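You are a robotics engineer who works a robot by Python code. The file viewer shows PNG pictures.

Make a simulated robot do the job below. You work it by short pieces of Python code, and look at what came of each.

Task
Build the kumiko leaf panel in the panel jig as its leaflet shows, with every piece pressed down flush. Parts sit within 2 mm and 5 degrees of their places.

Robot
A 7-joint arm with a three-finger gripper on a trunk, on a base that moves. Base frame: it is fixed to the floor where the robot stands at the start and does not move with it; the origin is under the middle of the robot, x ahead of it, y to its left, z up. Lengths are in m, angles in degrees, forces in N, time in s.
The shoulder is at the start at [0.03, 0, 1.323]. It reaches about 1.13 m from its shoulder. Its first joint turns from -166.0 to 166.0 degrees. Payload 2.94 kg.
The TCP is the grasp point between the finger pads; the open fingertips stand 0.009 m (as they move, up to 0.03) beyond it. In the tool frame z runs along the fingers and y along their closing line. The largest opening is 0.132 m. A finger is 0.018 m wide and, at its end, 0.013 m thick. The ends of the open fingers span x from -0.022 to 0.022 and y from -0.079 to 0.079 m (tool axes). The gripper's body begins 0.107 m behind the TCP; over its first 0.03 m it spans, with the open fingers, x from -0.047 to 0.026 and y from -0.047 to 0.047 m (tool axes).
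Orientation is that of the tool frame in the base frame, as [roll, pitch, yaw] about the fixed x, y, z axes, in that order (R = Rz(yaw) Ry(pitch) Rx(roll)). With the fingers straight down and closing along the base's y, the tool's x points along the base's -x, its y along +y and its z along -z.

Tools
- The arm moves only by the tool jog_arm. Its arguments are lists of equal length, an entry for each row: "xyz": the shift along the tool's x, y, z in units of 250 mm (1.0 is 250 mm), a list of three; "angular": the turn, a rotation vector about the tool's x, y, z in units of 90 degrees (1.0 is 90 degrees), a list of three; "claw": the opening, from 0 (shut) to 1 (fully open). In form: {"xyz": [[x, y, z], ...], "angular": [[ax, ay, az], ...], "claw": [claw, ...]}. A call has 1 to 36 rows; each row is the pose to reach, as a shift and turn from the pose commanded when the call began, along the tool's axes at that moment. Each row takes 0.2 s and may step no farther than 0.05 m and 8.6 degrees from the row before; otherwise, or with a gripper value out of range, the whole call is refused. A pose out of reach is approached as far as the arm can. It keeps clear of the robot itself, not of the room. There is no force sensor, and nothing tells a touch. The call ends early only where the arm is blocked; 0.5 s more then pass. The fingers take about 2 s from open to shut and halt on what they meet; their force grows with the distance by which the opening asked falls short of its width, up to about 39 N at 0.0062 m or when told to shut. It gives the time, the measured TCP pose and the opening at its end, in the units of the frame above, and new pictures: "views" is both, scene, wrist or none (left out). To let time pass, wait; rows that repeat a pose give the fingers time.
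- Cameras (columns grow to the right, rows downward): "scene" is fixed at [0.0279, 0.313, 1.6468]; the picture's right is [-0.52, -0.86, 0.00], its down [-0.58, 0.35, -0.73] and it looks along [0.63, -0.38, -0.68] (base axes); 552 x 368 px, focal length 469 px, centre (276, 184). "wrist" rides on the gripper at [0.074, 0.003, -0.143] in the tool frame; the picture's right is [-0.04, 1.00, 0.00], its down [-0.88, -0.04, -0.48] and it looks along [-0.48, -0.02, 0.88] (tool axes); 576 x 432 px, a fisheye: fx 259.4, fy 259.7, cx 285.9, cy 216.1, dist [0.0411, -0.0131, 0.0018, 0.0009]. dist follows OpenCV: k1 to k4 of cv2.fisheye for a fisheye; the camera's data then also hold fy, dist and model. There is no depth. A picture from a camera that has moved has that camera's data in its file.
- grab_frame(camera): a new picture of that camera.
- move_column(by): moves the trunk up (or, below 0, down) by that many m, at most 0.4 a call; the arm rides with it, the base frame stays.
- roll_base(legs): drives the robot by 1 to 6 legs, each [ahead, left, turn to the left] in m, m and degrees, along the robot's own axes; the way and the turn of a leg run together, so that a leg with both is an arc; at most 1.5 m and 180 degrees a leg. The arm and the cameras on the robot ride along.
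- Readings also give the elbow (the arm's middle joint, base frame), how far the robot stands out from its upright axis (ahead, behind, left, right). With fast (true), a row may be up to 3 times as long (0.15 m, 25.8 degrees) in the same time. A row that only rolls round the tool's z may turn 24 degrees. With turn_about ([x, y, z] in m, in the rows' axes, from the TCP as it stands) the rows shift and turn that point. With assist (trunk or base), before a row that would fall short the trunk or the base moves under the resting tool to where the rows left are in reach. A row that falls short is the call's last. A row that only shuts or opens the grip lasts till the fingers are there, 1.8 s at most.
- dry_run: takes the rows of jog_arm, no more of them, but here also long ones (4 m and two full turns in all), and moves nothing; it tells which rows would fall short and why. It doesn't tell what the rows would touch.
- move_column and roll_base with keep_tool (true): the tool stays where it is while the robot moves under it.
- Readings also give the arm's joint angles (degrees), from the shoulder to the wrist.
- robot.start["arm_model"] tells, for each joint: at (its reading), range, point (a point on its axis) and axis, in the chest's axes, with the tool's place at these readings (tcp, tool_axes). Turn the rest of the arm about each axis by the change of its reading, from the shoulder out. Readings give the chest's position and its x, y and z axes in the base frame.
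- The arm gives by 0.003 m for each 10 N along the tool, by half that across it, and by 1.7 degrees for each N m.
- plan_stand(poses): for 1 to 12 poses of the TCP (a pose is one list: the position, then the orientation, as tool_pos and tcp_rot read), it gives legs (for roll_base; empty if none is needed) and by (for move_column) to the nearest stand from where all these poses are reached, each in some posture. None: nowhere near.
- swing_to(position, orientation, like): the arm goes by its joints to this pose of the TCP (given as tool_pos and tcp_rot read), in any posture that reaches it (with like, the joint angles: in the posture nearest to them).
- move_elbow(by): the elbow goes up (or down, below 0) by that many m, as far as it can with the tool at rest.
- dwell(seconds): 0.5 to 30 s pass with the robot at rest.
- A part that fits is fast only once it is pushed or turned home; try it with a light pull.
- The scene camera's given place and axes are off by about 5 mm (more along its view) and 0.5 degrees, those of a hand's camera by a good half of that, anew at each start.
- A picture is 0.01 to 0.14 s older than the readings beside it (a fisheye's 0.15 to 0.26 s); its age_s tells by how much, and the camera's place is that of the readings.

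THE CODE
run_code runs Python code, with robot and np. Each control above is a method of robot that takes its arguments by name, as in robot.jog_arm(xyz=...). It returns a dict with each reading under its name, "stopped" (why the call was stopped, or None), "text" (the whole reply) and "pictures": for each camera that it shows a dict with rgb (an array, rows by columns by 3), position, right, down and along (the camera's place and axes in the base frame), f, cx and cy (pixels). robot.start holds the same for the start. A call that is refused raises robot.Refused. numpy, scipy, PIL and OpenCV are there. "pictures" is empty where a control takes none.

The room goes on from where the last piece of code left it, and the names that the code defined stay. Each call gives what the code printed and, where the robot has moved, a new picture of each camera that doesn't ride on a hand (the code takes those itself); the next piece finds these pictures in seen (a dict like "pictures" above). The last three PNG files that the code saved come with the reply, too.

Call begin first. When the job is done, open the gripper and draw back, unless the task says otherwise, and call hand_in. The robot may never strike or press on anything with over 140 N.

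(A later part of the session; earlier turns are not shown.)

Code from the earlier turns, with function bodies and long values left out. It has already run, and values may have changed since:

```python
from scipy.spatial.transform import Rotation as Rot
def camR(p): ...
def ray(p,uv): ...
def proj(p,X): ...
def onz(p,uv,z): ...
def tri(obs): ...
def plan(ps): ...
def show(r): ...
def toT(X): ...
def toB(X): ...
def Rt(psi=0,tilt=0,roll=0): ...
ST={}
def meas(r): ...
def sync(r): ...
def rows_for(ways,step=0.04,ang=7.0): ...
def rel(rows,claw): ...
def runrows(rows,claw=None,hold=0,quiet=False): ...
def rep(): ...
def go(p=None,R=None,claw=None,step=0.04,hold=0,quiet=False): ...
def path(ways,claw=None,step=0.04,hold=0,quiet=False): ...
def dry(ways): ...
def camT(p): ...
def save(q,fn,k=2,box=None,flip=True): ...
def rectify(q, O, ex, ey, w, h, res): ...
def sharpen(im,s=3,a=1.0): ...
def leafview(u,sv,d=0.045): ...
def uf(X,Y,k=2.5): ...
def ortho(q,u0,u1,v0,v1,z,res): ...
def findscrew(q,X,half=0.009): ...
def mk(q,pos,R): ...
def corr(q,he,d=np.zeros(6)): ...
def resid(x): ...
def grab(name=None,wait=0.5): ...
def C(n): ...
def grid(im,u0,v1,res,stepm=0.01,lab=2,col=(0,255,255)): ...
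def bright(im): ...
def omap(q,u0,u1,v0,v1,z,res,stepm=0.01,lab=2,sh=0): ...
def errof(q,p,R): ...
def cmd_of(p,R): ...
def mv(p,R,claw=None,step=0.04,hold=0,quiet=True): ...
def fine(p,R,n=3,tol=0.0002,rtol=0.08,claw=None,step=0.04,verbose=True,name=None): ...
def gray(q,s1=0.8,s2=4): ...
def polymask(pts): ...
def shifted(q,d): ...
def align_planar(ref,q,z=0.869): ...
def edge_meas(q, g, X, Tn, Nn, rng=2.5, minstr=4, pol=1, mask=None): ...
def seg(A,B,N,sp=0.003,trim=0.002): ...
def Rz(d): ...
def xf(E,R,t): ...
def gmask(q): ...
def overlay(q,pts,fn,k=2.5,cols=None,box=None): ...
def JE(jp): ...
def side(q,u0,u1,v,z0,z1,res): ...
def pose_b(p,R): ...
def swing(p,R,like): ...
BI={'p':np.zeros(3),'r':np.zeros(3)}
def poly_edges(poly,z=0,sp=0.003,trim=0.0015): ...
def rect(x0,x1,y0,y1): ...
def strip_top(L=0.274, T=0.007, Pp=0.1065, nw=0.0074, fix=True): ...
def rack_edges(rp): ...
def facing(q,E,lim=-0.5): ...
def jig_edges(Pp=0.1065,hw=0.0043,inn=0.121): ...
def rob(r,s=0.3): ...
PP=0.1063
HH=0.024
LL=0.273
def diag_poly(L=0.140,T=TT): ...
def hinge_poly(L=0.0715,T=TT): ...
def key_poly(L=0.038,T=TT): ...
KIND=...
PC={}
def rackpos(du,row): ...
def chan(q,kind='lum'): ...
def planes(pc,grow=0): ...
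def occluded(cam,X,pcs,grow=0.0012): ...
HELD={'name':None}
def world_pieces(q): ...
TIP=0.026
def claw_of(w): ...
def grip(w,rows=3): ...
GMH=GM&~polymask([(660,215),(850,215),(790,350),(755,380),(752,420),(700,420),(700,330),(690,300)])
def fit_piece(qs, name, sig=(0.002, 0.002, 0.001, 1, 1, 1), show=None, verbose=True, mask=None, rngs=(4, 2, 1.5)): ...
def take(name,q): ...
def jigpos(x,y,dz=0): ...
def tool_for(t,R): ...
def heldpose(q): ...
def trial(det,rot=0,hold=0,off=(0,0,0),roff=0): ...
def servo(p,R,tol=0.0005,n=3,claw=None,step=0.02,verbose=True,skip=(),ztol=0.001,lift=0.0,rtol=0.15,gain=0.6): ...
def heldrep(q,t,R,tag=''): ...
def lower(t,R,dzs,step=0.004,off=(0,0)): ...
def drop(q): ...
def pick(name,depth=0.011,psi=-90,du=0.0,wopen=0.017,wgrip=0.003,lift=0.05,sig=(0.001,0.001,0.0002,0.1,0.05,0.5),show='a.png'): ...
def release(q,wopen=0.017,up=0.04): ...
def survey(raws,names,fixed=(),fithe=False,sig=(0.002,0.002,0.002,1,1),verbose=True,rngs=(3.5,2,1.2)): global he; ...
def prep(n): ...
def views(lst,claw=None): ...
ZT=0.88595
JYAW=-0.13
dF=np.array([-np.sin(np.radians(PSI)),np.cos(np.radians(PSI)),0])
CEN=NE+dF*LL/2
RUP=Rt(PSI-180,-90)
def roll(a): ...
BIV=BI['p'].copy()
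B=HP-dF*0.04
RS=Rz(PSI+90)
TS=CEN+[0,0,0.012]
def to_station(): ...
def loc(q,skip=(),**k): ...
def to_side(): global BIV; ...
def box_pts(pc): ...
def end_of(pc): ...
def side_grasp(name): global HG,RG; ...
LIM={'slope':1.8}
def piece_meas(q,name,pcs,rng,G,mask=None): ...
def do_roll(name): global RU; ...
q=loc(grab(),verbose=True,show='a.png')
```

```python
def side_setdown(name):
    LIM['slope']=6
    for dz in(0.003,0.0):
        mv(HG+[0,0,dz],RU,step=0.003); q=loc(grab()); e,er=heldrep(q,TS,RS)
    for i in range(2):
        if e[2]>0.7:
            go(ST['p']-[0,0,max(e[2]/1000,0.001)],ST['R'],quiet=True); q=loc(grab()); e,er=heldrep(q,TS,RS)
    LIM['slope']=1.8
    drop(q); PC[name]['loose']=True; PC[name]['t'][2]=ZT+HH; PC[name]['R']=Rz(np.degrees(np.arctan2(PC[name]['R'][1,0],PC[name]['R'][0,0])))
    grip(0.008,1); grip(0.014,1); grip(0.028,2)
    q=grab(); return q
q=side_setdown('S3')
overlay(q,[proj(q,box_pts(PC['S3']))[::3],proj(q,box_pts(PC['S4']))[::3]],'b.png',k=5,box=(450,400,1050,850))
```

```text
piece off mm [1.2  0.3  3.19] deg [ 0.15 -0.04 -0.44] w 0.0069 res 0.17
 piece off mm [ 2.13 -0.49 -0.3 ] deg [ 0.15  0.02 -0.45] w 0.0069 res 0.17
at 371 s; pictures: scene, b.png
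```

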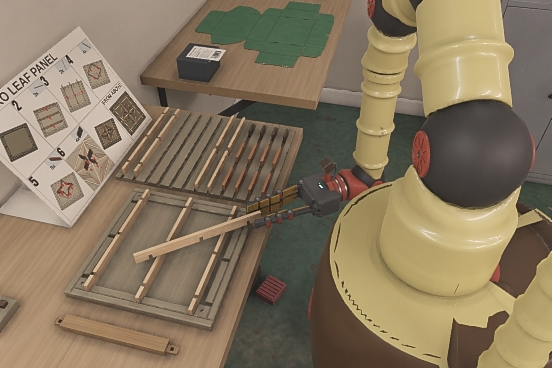

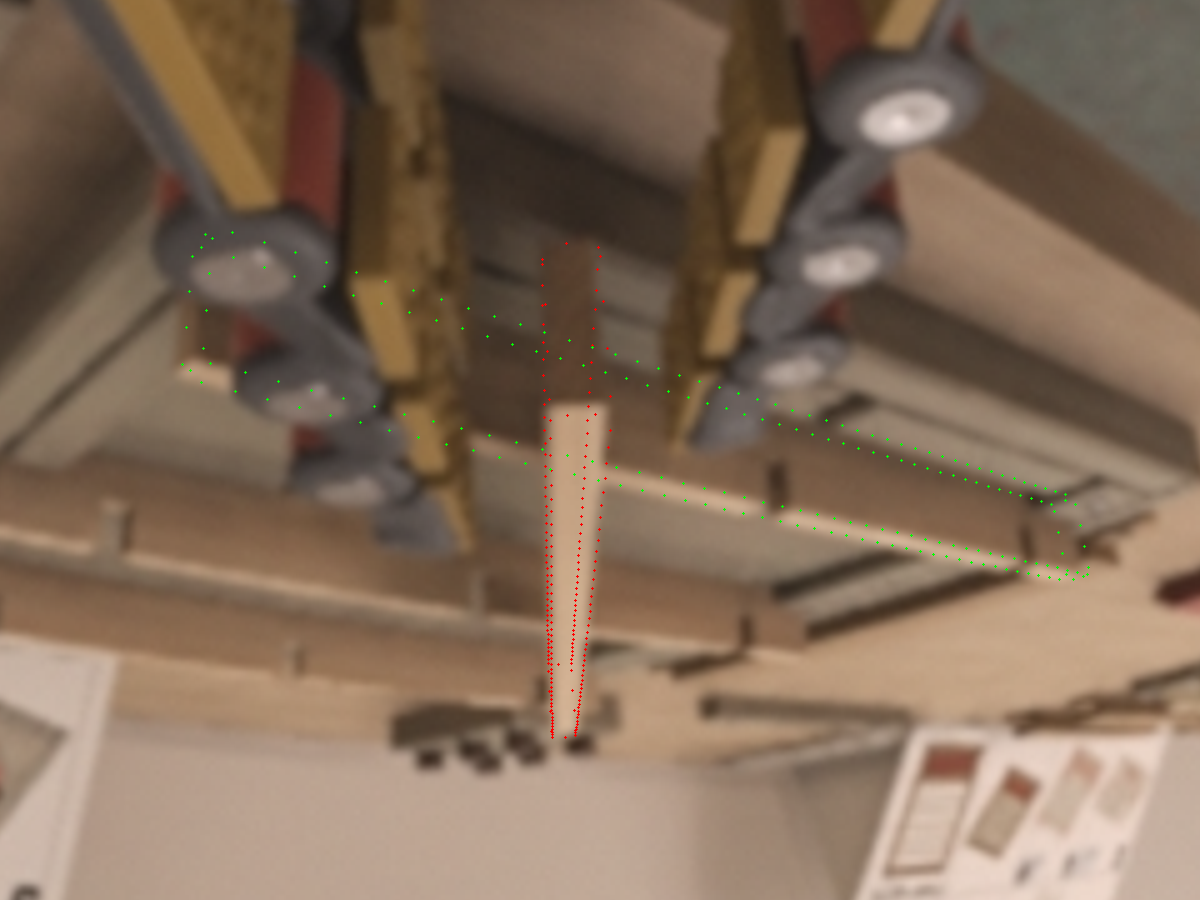

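```python
def from_side(name):
    mv(HG-dF*0.045,RU,step=0.012); mv(B+[0,0,0.08],RUP); mv(B+[0,0,0.10],Rt(-140,-60)); mv(B+[0,0,0.10],Rt(-140,-30))
    BI['p']=BIV.copy()
    mv([CEN[0]+0.02,CEN[1]-0.02,0.99],Rt(-140,0),claw=claw_of(0.02)); rep()
    PC[name]['R']=PC[name]['R']@Rz(180)
    mv([CEN[0]-0.02,CEN[1]+0.025,0.965],Rt(-140,0)); qa=loc(grab(),verbose=True)
    mv([CEN[0]+0.04,CEN[1]+0.035,0.965],Rt(-50,0)); qb=loc(grab(),verbose=True)
    fit_piece([qb,qa],name,sig=(0.003,0.002,0.001,0.1,0.3,1),show='a.png',rngs=(5,3,1.5)); print(PC[name]['t']-TS)
from_side('S3')
```

```text
t 378.8 p [0.3952 0.5226 0.9905] err mm [ 0.  -0.1  2. ] rot err [-0.04  0.36 -0.5 ] w 0.0187 q [18.1, 26.8, 9.5, 127.6, 0.8, 16.0, 121.5]
loc n 291 res 0.16 d [ 0.11 -1.02 -0.77] [ 0.02 -0.05 -0.03] tp [0.3551 0.5662 0.9639]
loc n 251 res 0.12 d [ 0.9  -1.16  0.77] [ 0.01 -0.01 -0.01] tp [0.416  0.5762 0.965 ]
fit S3 n 185 res 0.36 d [ 0.78 -1.79 -0.52] [ 0.01 -0.41  0.13] sd [0.2  0.04 0.26] [0.1  0.16 0.02] t [0.375  0.5412 0.9094]
[-0.0019  0.0002 -0.0005]
at 385 s; pictures: scene, a.png
```

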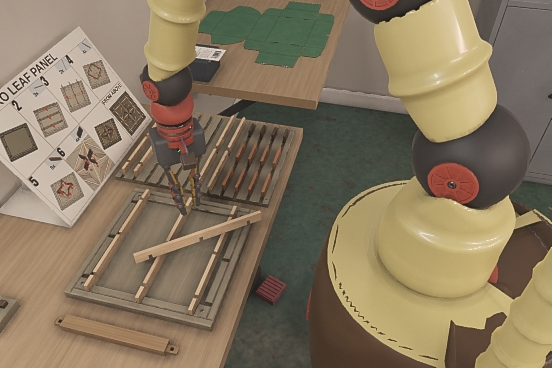

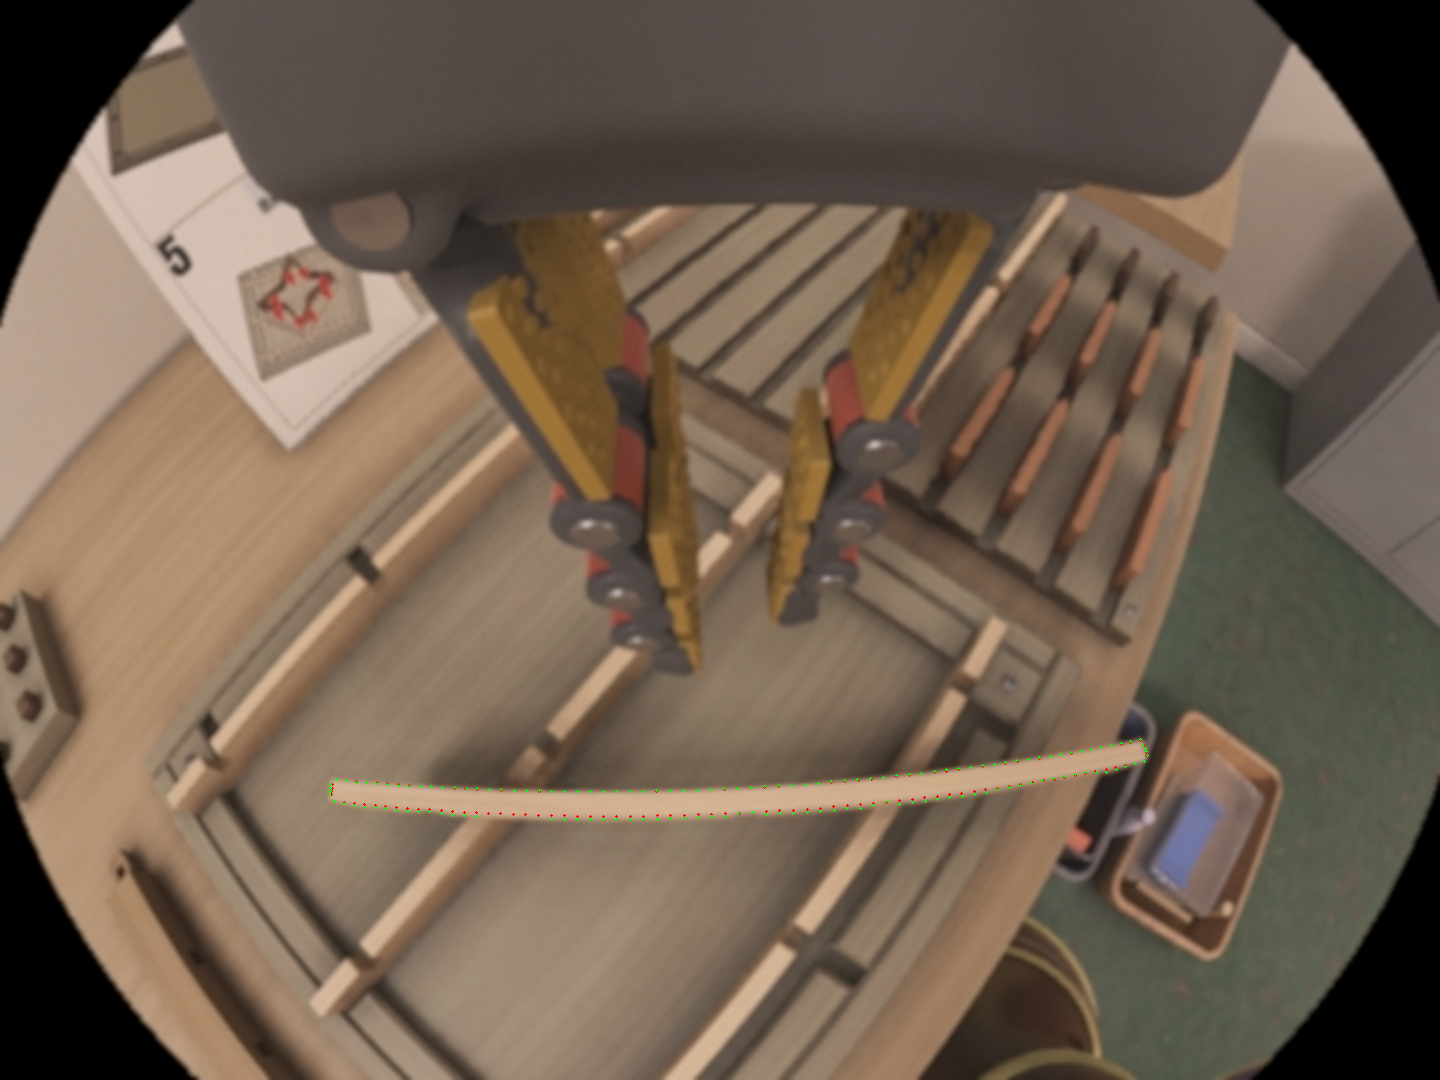

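```python
PC['S3']['R']=Rz(np.degrees(np.arctan2(PC['S3']['R'][1,0],PC['S3']['R'][0,0]))); PC['S3']['t'][2]=ZT+HH-0.0003
Rg=Rt(-140,0); t=PC['S3']['t']+PC['S3']['R']@np.array([-0.035,0,0])
mv(t+[0,0,TIP+0.02],Rg); q=loc(grab(),verbose=True); fit_piece(q,'S3',sig=(0.002,0.002,0.0002,0.1,0.05,1),show='b.png',mask=GMH)
```

```text
loc n 290 res 0.15 d [-0.37 -0.03  0.17] [ 0.03 -0.   -0.07] tp [0.3511 0.568  0.956 ]
fit S3 n 82 res 0.15 d [ 0.42  0.15 -0.02] [ 0.   -0.    0.03] sd [0.15 0.04 0.2 ] [0.1  0.05 0.03] t [0.3754 0.5409 0.9096]
at 388 s; pictures: scene, b.png
```

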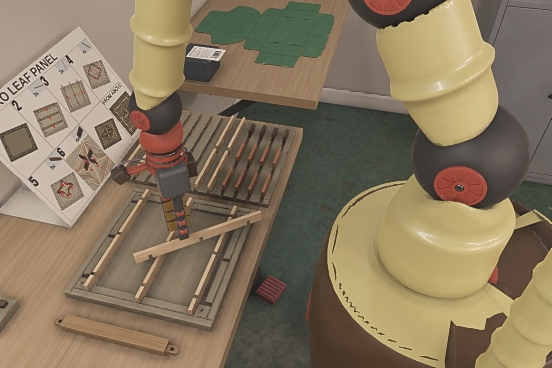

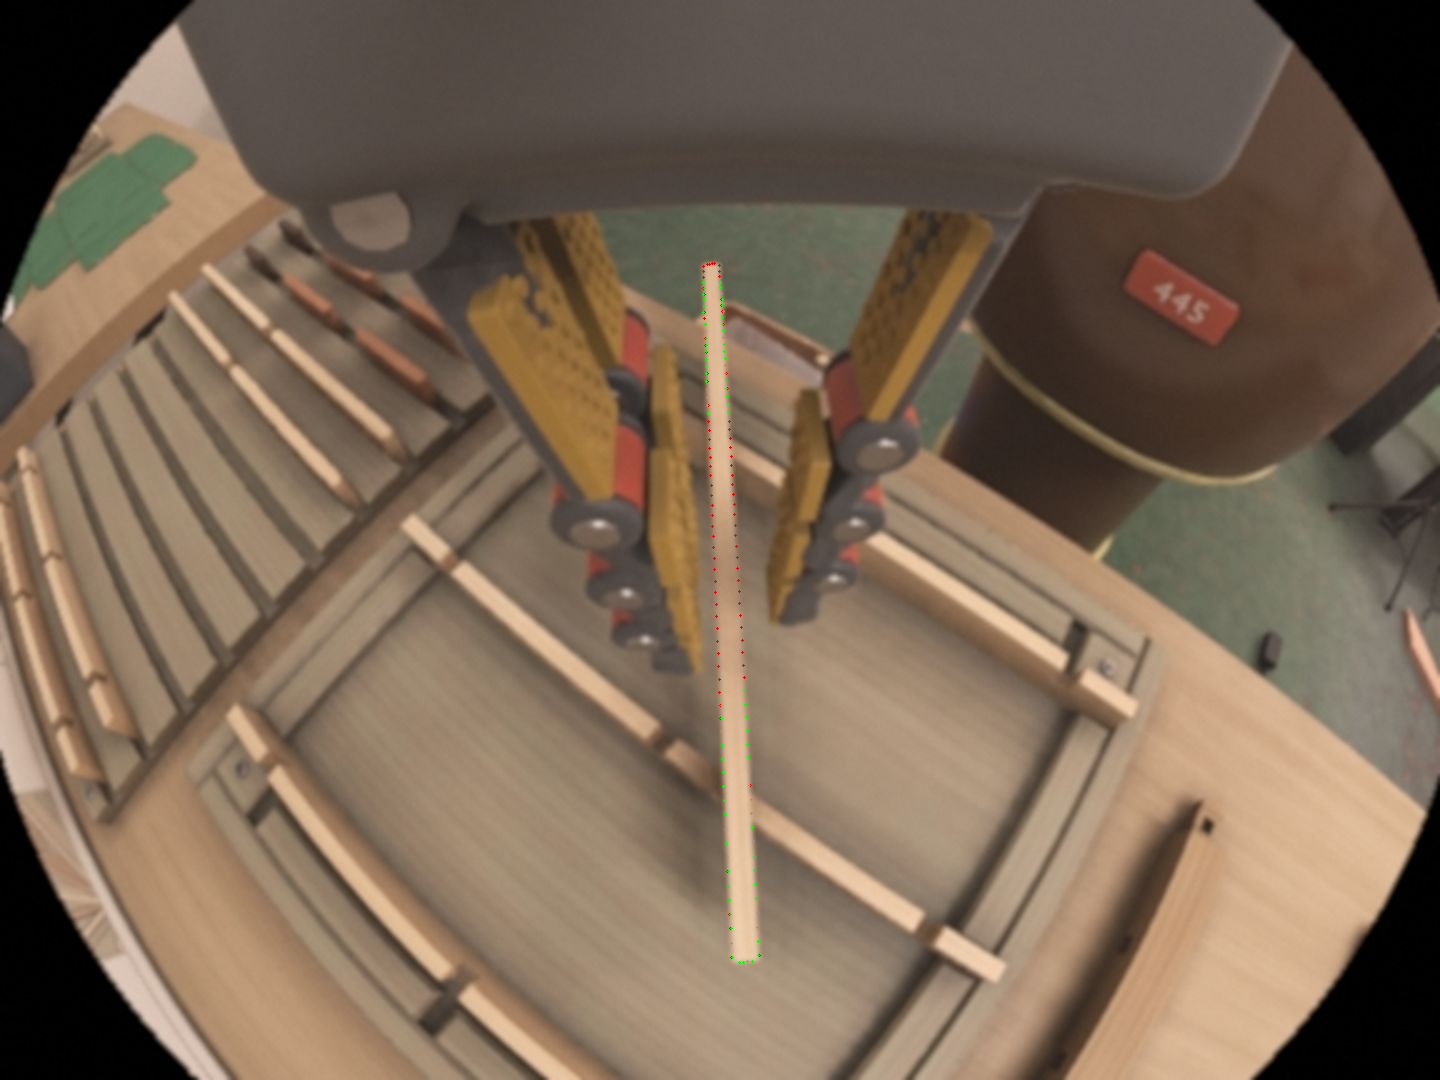

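```python
q=pick('S3',depth=0.011,du=-0.035,wopen=0.02,wgrip=0.0015,lift=0.03)
RV=Rz(90+JYAW); TV=jigpos(-PP,0)
p,R=tool_for(TV+[0,0,0.05],RV); mv(p,R)
p,R=tool_for(TV+[0,0,0.028],RV); q=servo(p,R,tol=0.0003,n=5,rtol=0.12); heldrep(q,TV,RV); loc(grab(),show='b.png',verbose=True);
```

```text
at grasp (array([-0.0003,  0.0005,  0.0001]), array([ 0.1436, -0.029 ,  0.2814]))
w 0.0067
fit S3 n 93 res 0.22 d [-0.18 -0.24 -0.03] [ 0.   -0.01 -0.25] sd [0.13 0.04 0.2 ] [0.1  0.05 0.02] t [-0.0341  0.0001  0.0154]
  servo 0 [ 0.14 -1.41 -0.18] [ 0.07 -0.05  0.58] n 196 res 0.10
  servo 1 [ 0.35 -0.72 -0.29] [0.3  0.04 0.54] n 195 res 0.11
  servo 2 [-0.23  1.17  0.22] [-0.23  0.04  0.27] n 199 res 0.12
  servo 3 [ 0.23  0.15 -0.16] [0.2  0.24 0.29] n 195 res 0.11
  servo 4 [-0.68 -0.15 -0.06] [-0.14  0.2   0.26] n 200 res 0.11
  servo 5 [0.41 0.16 0.14] [ 0.07 -0.1   0.23] n 195 res 0.12
 piece off mm [-0.19  0.3  27.82] deg [ 0.1   0.07 -0.23] w 0.0067 res 0.12
loc n 196 res 0.12 d [-0.4   0.23  0.11] [ 0.    0.02 -0.08] tp [0.2432 0.574  0.9291]
at 415 s; pictures: scene, a.png, b.png
```

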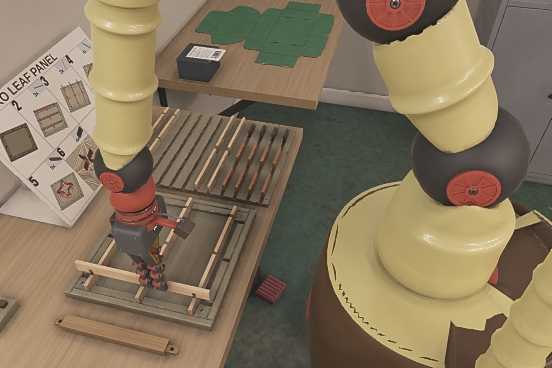

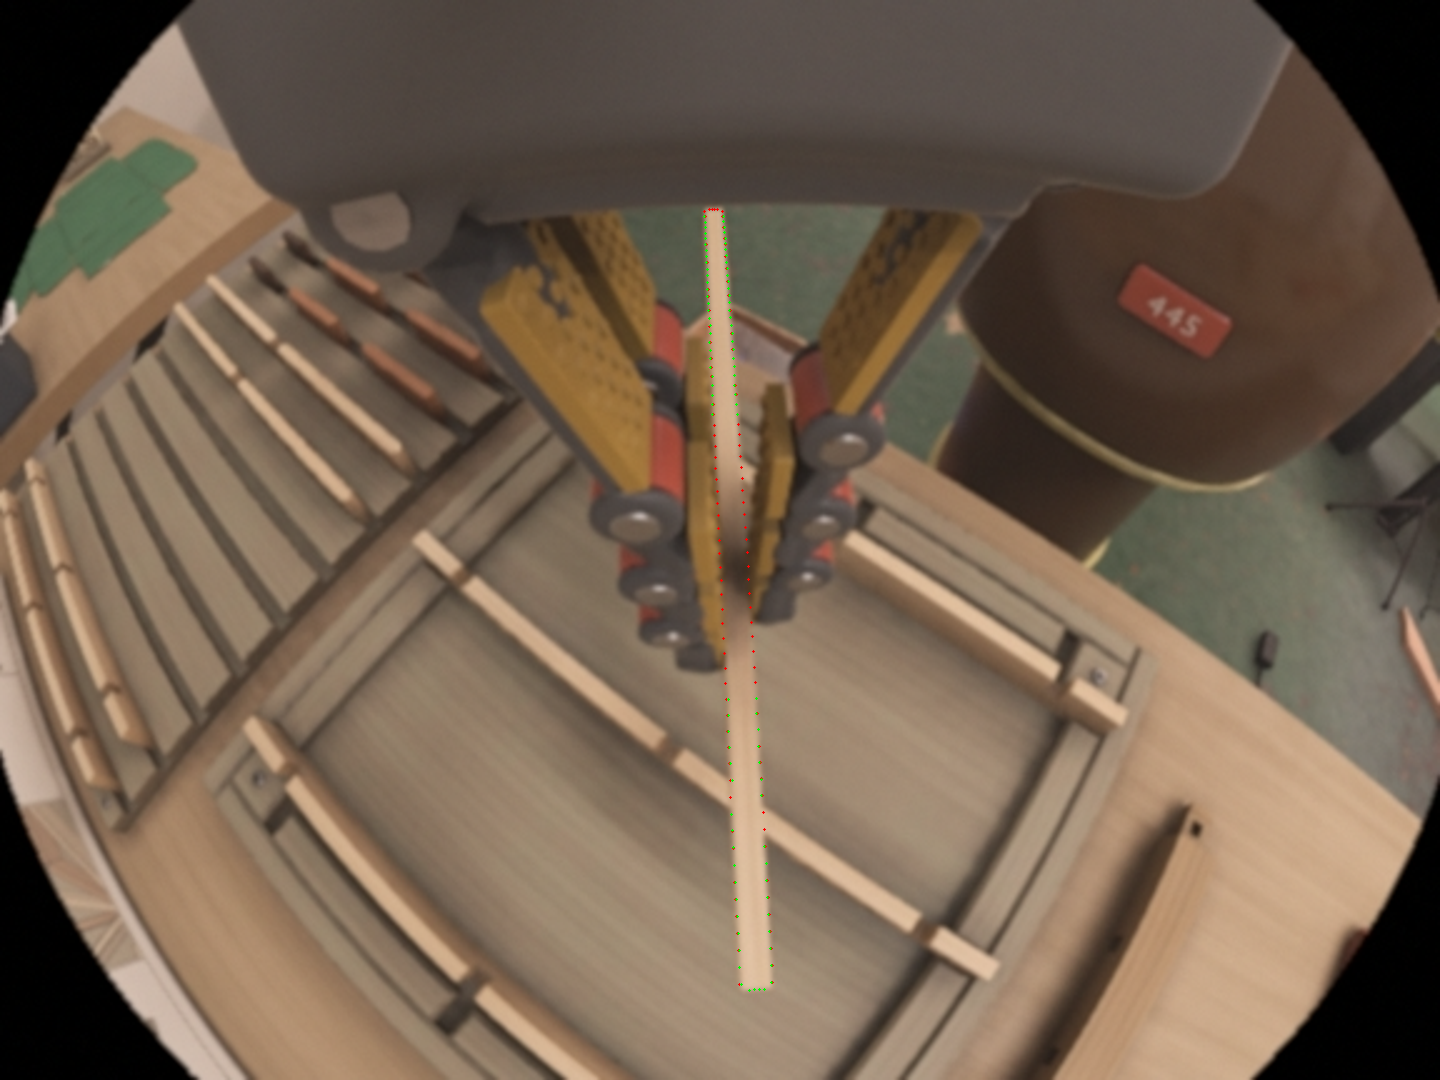

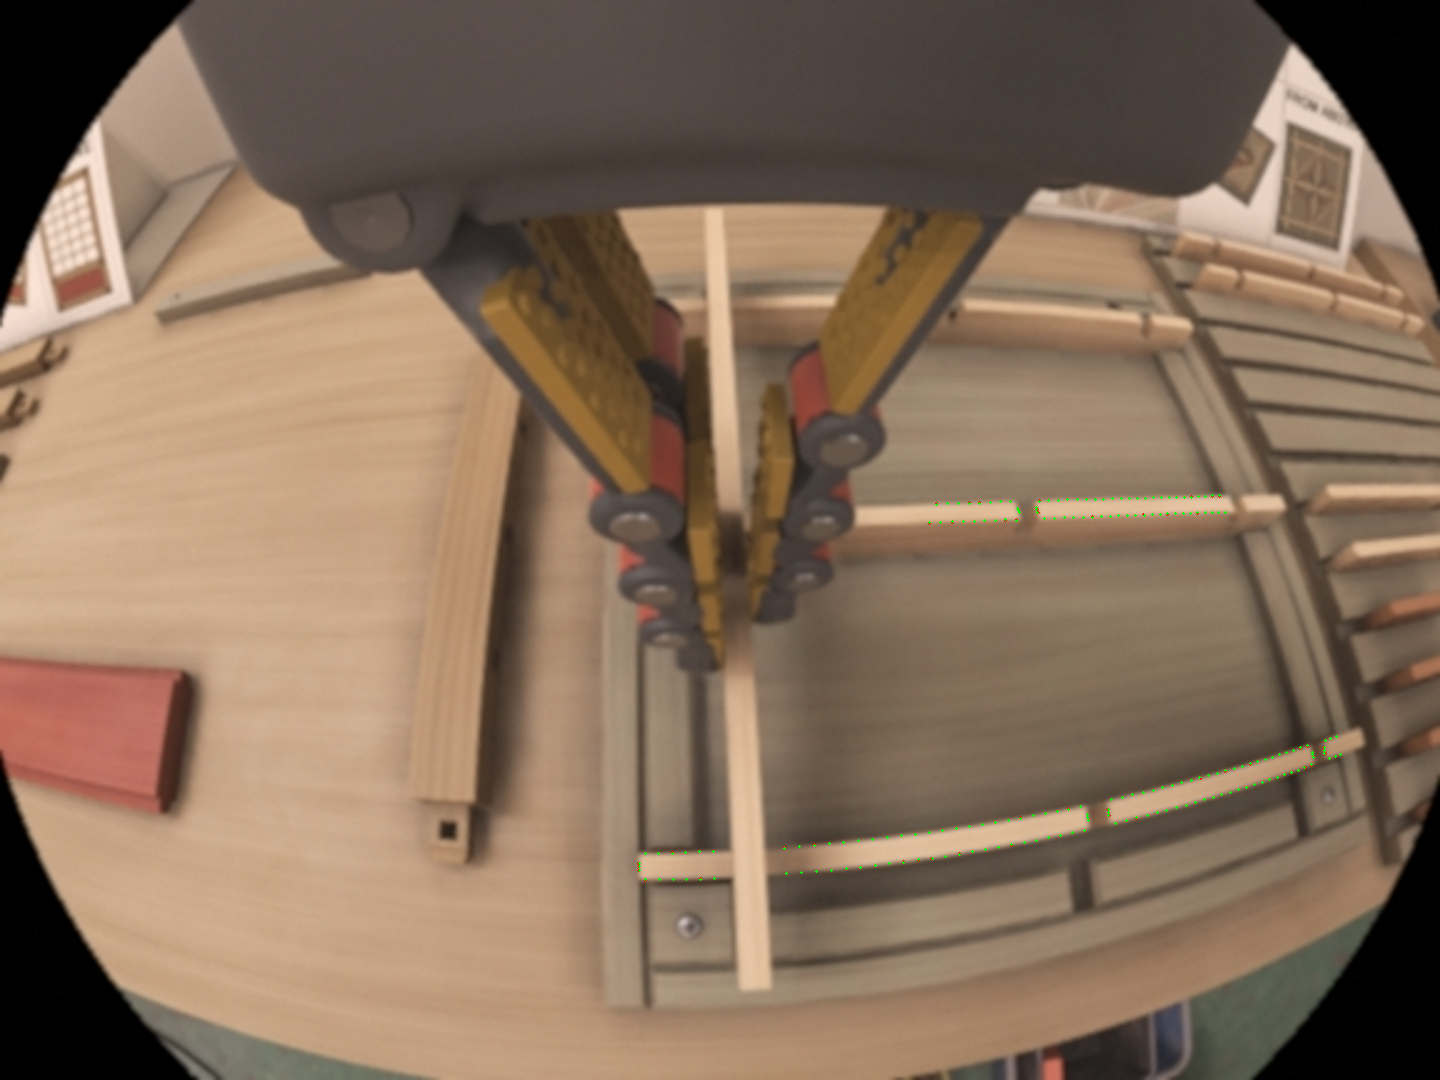

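```python
def servo(p,R,tol=0.0005,n=3,claw=None,step=0.02,verbose=True,skip=(),ztol=0.001,lift=0.0,rtol=0.15,gain=0.6):
    p=np.array(p,float); er=np.zeros(3)
    for i in range(n+1):
        a,b=cmd_of(p,R)
        if i and (lift or abs(er[2])>rtol):
            rr=Rz(-np.sign(er[2])*0.8) if abs(er[2])>rtol else np.eye(3)
            path([(a+[0,0,max(lift,0.002)],rr@b),(a,b)],claw,step,quiet=True)
        else: go(a,b,claw,step,quiet=True)
        q=loc(grab(),skip=skip); e,er=errof(q,p,R)
        if verbose: print('  servo',i,(e*1000).round(2),er.round(2),'n',q['n'],'res %.2f'%q['res'],'yawbias %.2f'%BI['r'][2])
        if (np.abs(e[:2]).max()<tol and abs(e[2])<ztol and abs(er[2])<=rtol and np.abs(er).max()<0.4) or i==n: break
        BI['p']=BI['p']+e*gain
        if abs(er[2])>rtol: BI['r'][2]=np.clip(BI['r'][2]+0.7*er[2],-0.35,0.35)
    return q
BI['r'][2]=0.23
p,R=tool_for(TV+[0,0,0.026],RV); q=servo(p,R,tol=0.00035,n=6,rtol=0.1); heldrep(q,TV,RV)
q,e=lower(TV,RV,[22,19],step=0.003); save(q,'a.png',2.5)
```

```text
servo 0 [0.11 0.01 0.39] [ 0.04 -0.1   0.27] n 199 res 0.13 yawbias 0.23
  servo 1 [ 0.25  0.47 -0.11] [ 0.23 -0.06  0.01] n 199 res 0.10 yawbias 0.35
  servo 2 [-0.37 -0.19 -0.24] [ 0.22 -0.14  0.02] n 201 res 0.12 yawbias 0.35
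  servo 3 [-0.3  -0.22 -0.2 ] [ 0.23 -0.14  0.01] n 201 res 0.12 yawbias 0.35
 piece off mm [ 0.16 -0.27 26.06] deg [ 0.14  0.23 -0.01] w 0.0067 res 0.12
dz 22 piece off mm [-0.45 -0.23 22.17] deg [ 0.07  0.22 -0.01] w 0.0067 res 0.11
dz 19 piece off mm [-0.28 -0.45 18.85] deg [ 0.15  0.25 -0.01] w 0.0067 res 0.11
at 421 s; pictures: scene, a.png
```

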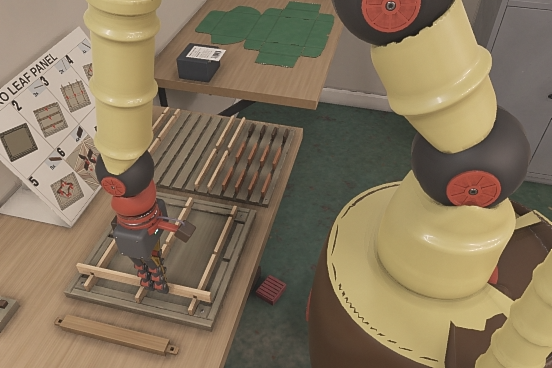

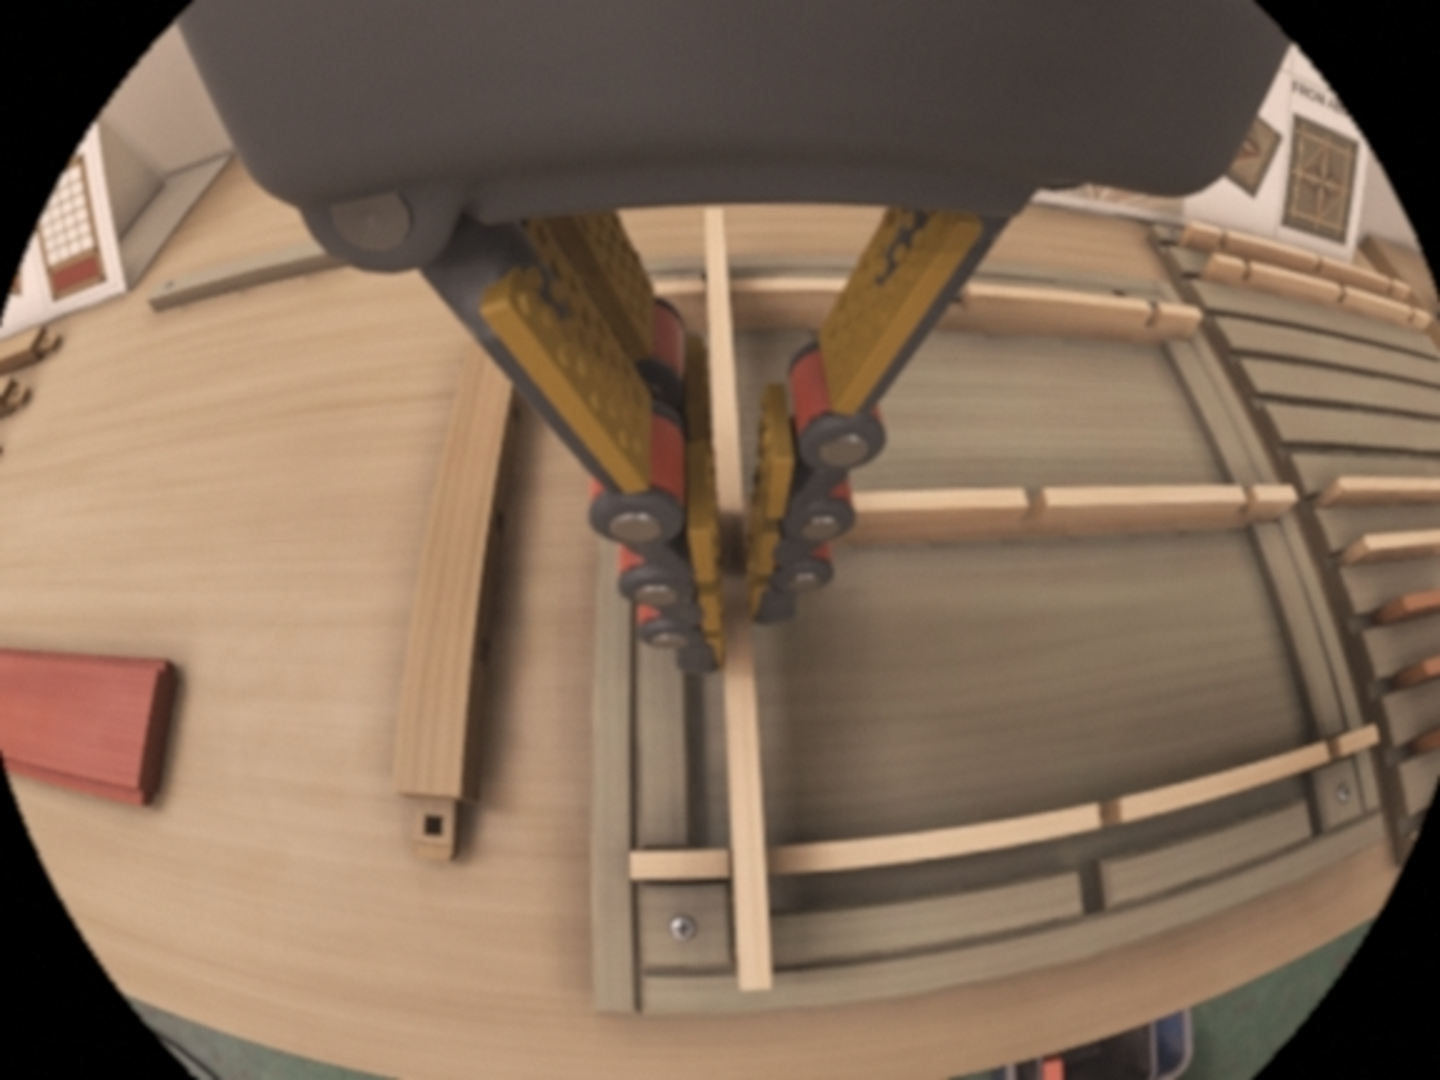

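```python
q,e=lower(TV,RV,[15,12,9,6,3,0,-3],step=0.003); fit_piece(q,'S3',sig=(0.001,0.001,0.0003,0.1,2,0.5),show='a.png')
```

```text
dz 15 piece off mm [-0.07 -0.14 14.72] deg [ 0.02  0.14 -0.01] w 0.0067 res 0.13
dz 12 piece off mm [ 0.08  0.05 12.41] deg [ 0.05  0.18 -0.06] w 0.0067 res 0.11
dz 9 piece off mm [-0.22 -0.52  8.11] deg [ 0.06  0.18 -0.03] w 0.0067 res 0.15
dz 6 piece off mm [ 0.   -0.44  5.63] deg [0.12 0.05 0.04] w 0.0067 res 0.14
dz 3 piece off mm [-0.21 -0.43  4.47] deg [ 0.12 -0.36 -0.  ] w 0.0067 res 0.15
dz 0 piece off mm [-0.37 -0.64  1.82] deg [ 0.08 -0.29  0.04] w 0.0067 res 0.15
dz -3 piece off mm [-0.22 -0.45 -1.05] deg [-0.02  0.55 -0.03] w 0.0067 res 0.15
fit S3 n 82 res 0.14 d [-0.23  0.15  0.17] [-0.   -0.48 -0.02] sd [0.39 0.04 0.3 ] [0.1  0.78 0.04] t [-0.0339  0.0002  0.0153]
at 429 s; pictures: scene, a.png
```

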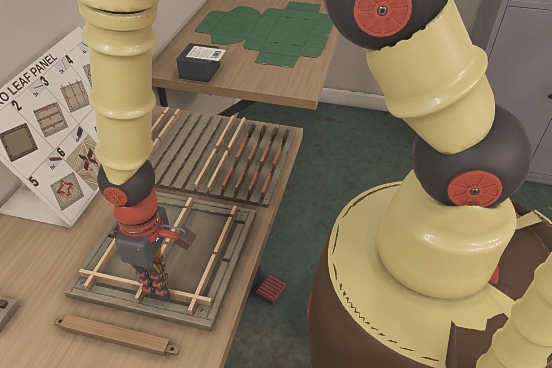

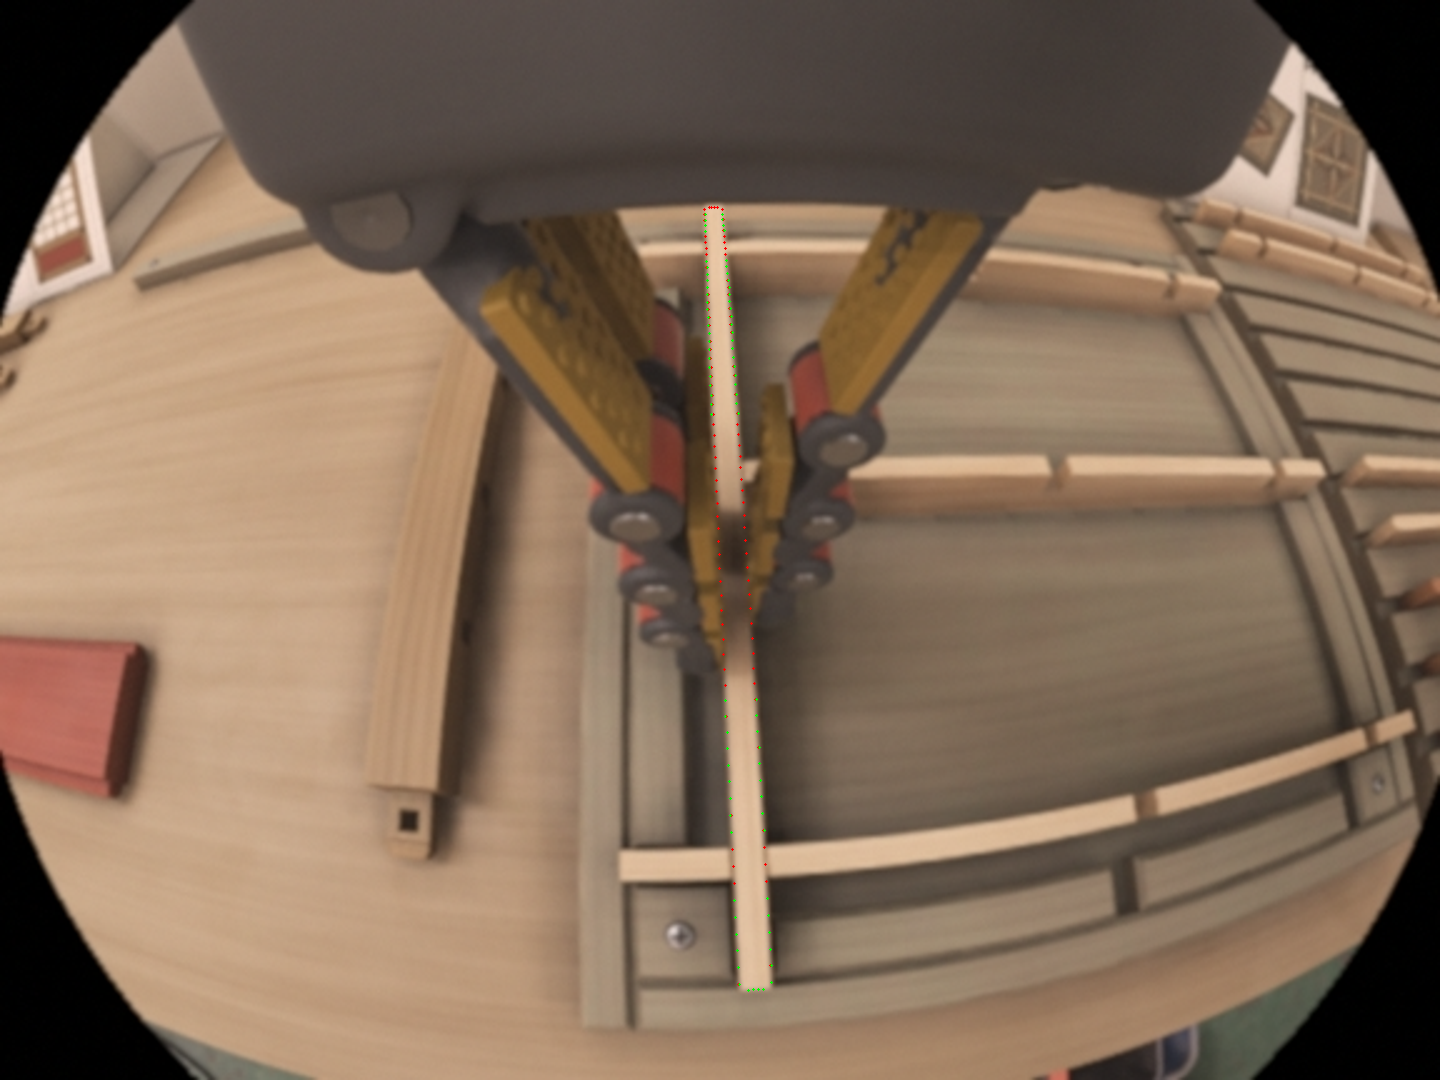

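```python
q,e=lower(TV,RV,[-6],step=0.003)
release(q); BI['r'][2]=0
PC['S3']['t']=TV.copy(); PC['S3']['R']=RV.copy()
V=views([(-0.06,0,0.94,0),(-0.02,0,0.94,90),(-0.05,0,0.94,-90),(0,0.03,0.94,-45)],claw=claw_of(0.017))
QS=survey(V,['S3','S4','S5','S6']); save(QS[1],'a.png',2.5)
```

```text
dz -6 piece off mm [-0.43 -0.46 -0.99] deg [ 0.02  0.12 -0.04] w 0.0067 res 0.17
blocked
res 0.17 n 1405
   S3 jig xyz mm [-106.33    0.29    0.27] yaw 90.02 slope 0.05
   S4 jig xyz mm [   0.   -106.35   -0.12] yaw 0.14 slope 0.29
   S5 jig xyz mm [-0.    0.18 -0.03] yaw -0.06 slope 0.23
   S6 jig xyz mm [ -0.03 107.08  -0.26] yaw 0.01 slope -0.03
at 447 s; pictures: scene, a.png
```

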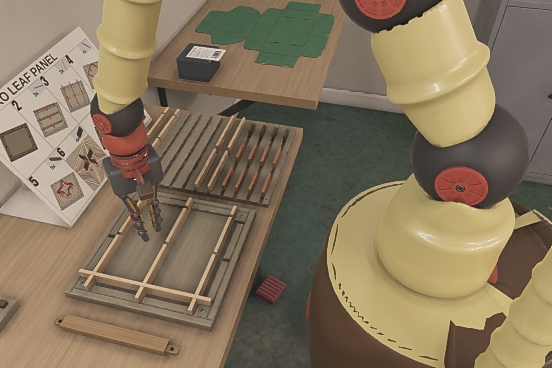

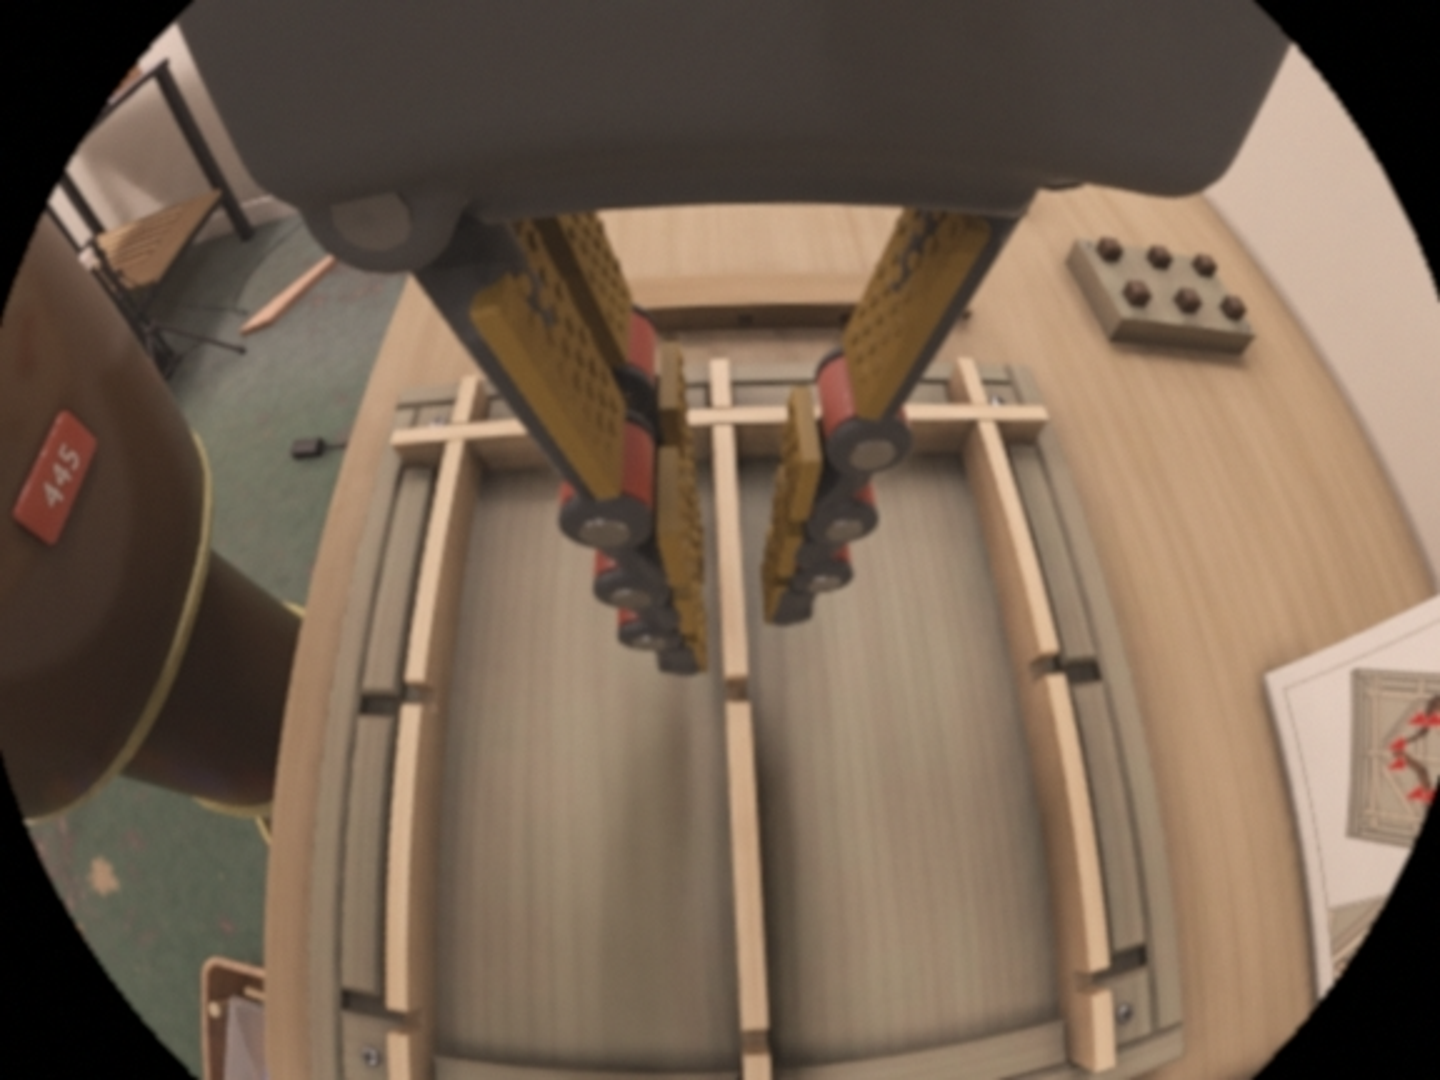

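```python
def level(*names):
    for n in names:
        PC[n].pop('loose',None); PC[n]['R']=Rz(np.degrees(np.arctan2(PC[n]['R'][1,0],PC[n]['R'][0,0]))); PC[n]['t'][2]=ZT
level('S3','S4','S5','S6')
def flip_part1(name):
    mv([0.55,0.68,0.97],Rt(-90,0),claw=claw_of(0.017))
    q=pick(name,depth=0.011,show=None)
    q,e=to_station(); release(q,wopen=0.022,up=0.045); BI['r'][2]=0
    q=loc(grab(),verbose=True); fit_piece(q,name,sig=(0.001,0.002,0.0003,0.1,0.1,1),show='a.png'); print(PC[name]['t']-TS)
    to_side()
    q=grab(); overlay(q,[proj(q,box_pts(PC[name]))[::3],proj(q,box_pts(PC['S4']))[::3]],'b.png',k=5,box=(450,400,1050,850))
flip_part1('S2')
```

```text
at grasp (array([-0.0002, -0.    , -0.0002]), array([-0.0162, -0.1608,  0.1456]))
w 0.0069
fit S2 n 94 res 0.21 d [-0.47  0.23  0.02] [ 0.   -0.02 -0.06] sd [0.12 0.04 0.14] [0.1  0.05 0.02] t [0.0004 0.0002 0.0144]
  servo 0 [0.66 0.47 0.45] [-0.17 -0.18  0.47] n 223 res 0.17 yawbias 0.00
  servo 1 [ 0.77 -0.44  0.3 ] [-0.18 -0.17 -0.03] n 229 res 0.19 yawbias 0.33
dz 2 piece off mm [0.41 0.09 2.16] deg [ 0.02 -0.22  0.01] w 0.0069 res 0.19
dz 0 piece off mm [ 1.45  0.05 -0.19] deg [ 0.02 -0.24  0.05] w 0.0069 res 0.17
dz -2 piece off mm [ 1.44 -0.19 -0.43] deg [ 0.07 -0.02 -0.07] w 0.0069 res 0.20
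dz -3.5 piece off mm [ 1.46 -0.14 -0.44] deg [-0.01 -0.02 -0.06] w 0.0069 res 0.18
blocked
loc n 206 res 0.19 d [-0.67 -1.1  -0.23] [-0.04  0.05  0.02] tp [0.3756 0.5419 0.9686]
fit S2 n 60 res 0.12 d [0.47 0.64 0.01] [-0.   -0.   -0.06] sd [0.14 0.11 0.3 ] [0.1  0.1  0.07] t [0.3753 0.5421 0.9095]
[-0.0016  0.0012 -0.0004]
t 485.1 p [0.4933 0.4031 0.8979] err mm [ 1.4 -0.1  2. ] rot err [-0.04  0.09 -0.5 ] w 0.0274 q [79.0, 32.9, 79.8, 60.1, 61.6, 93.4, -173.8]
at 486 s; pictures: scene, a.png, b.png
```

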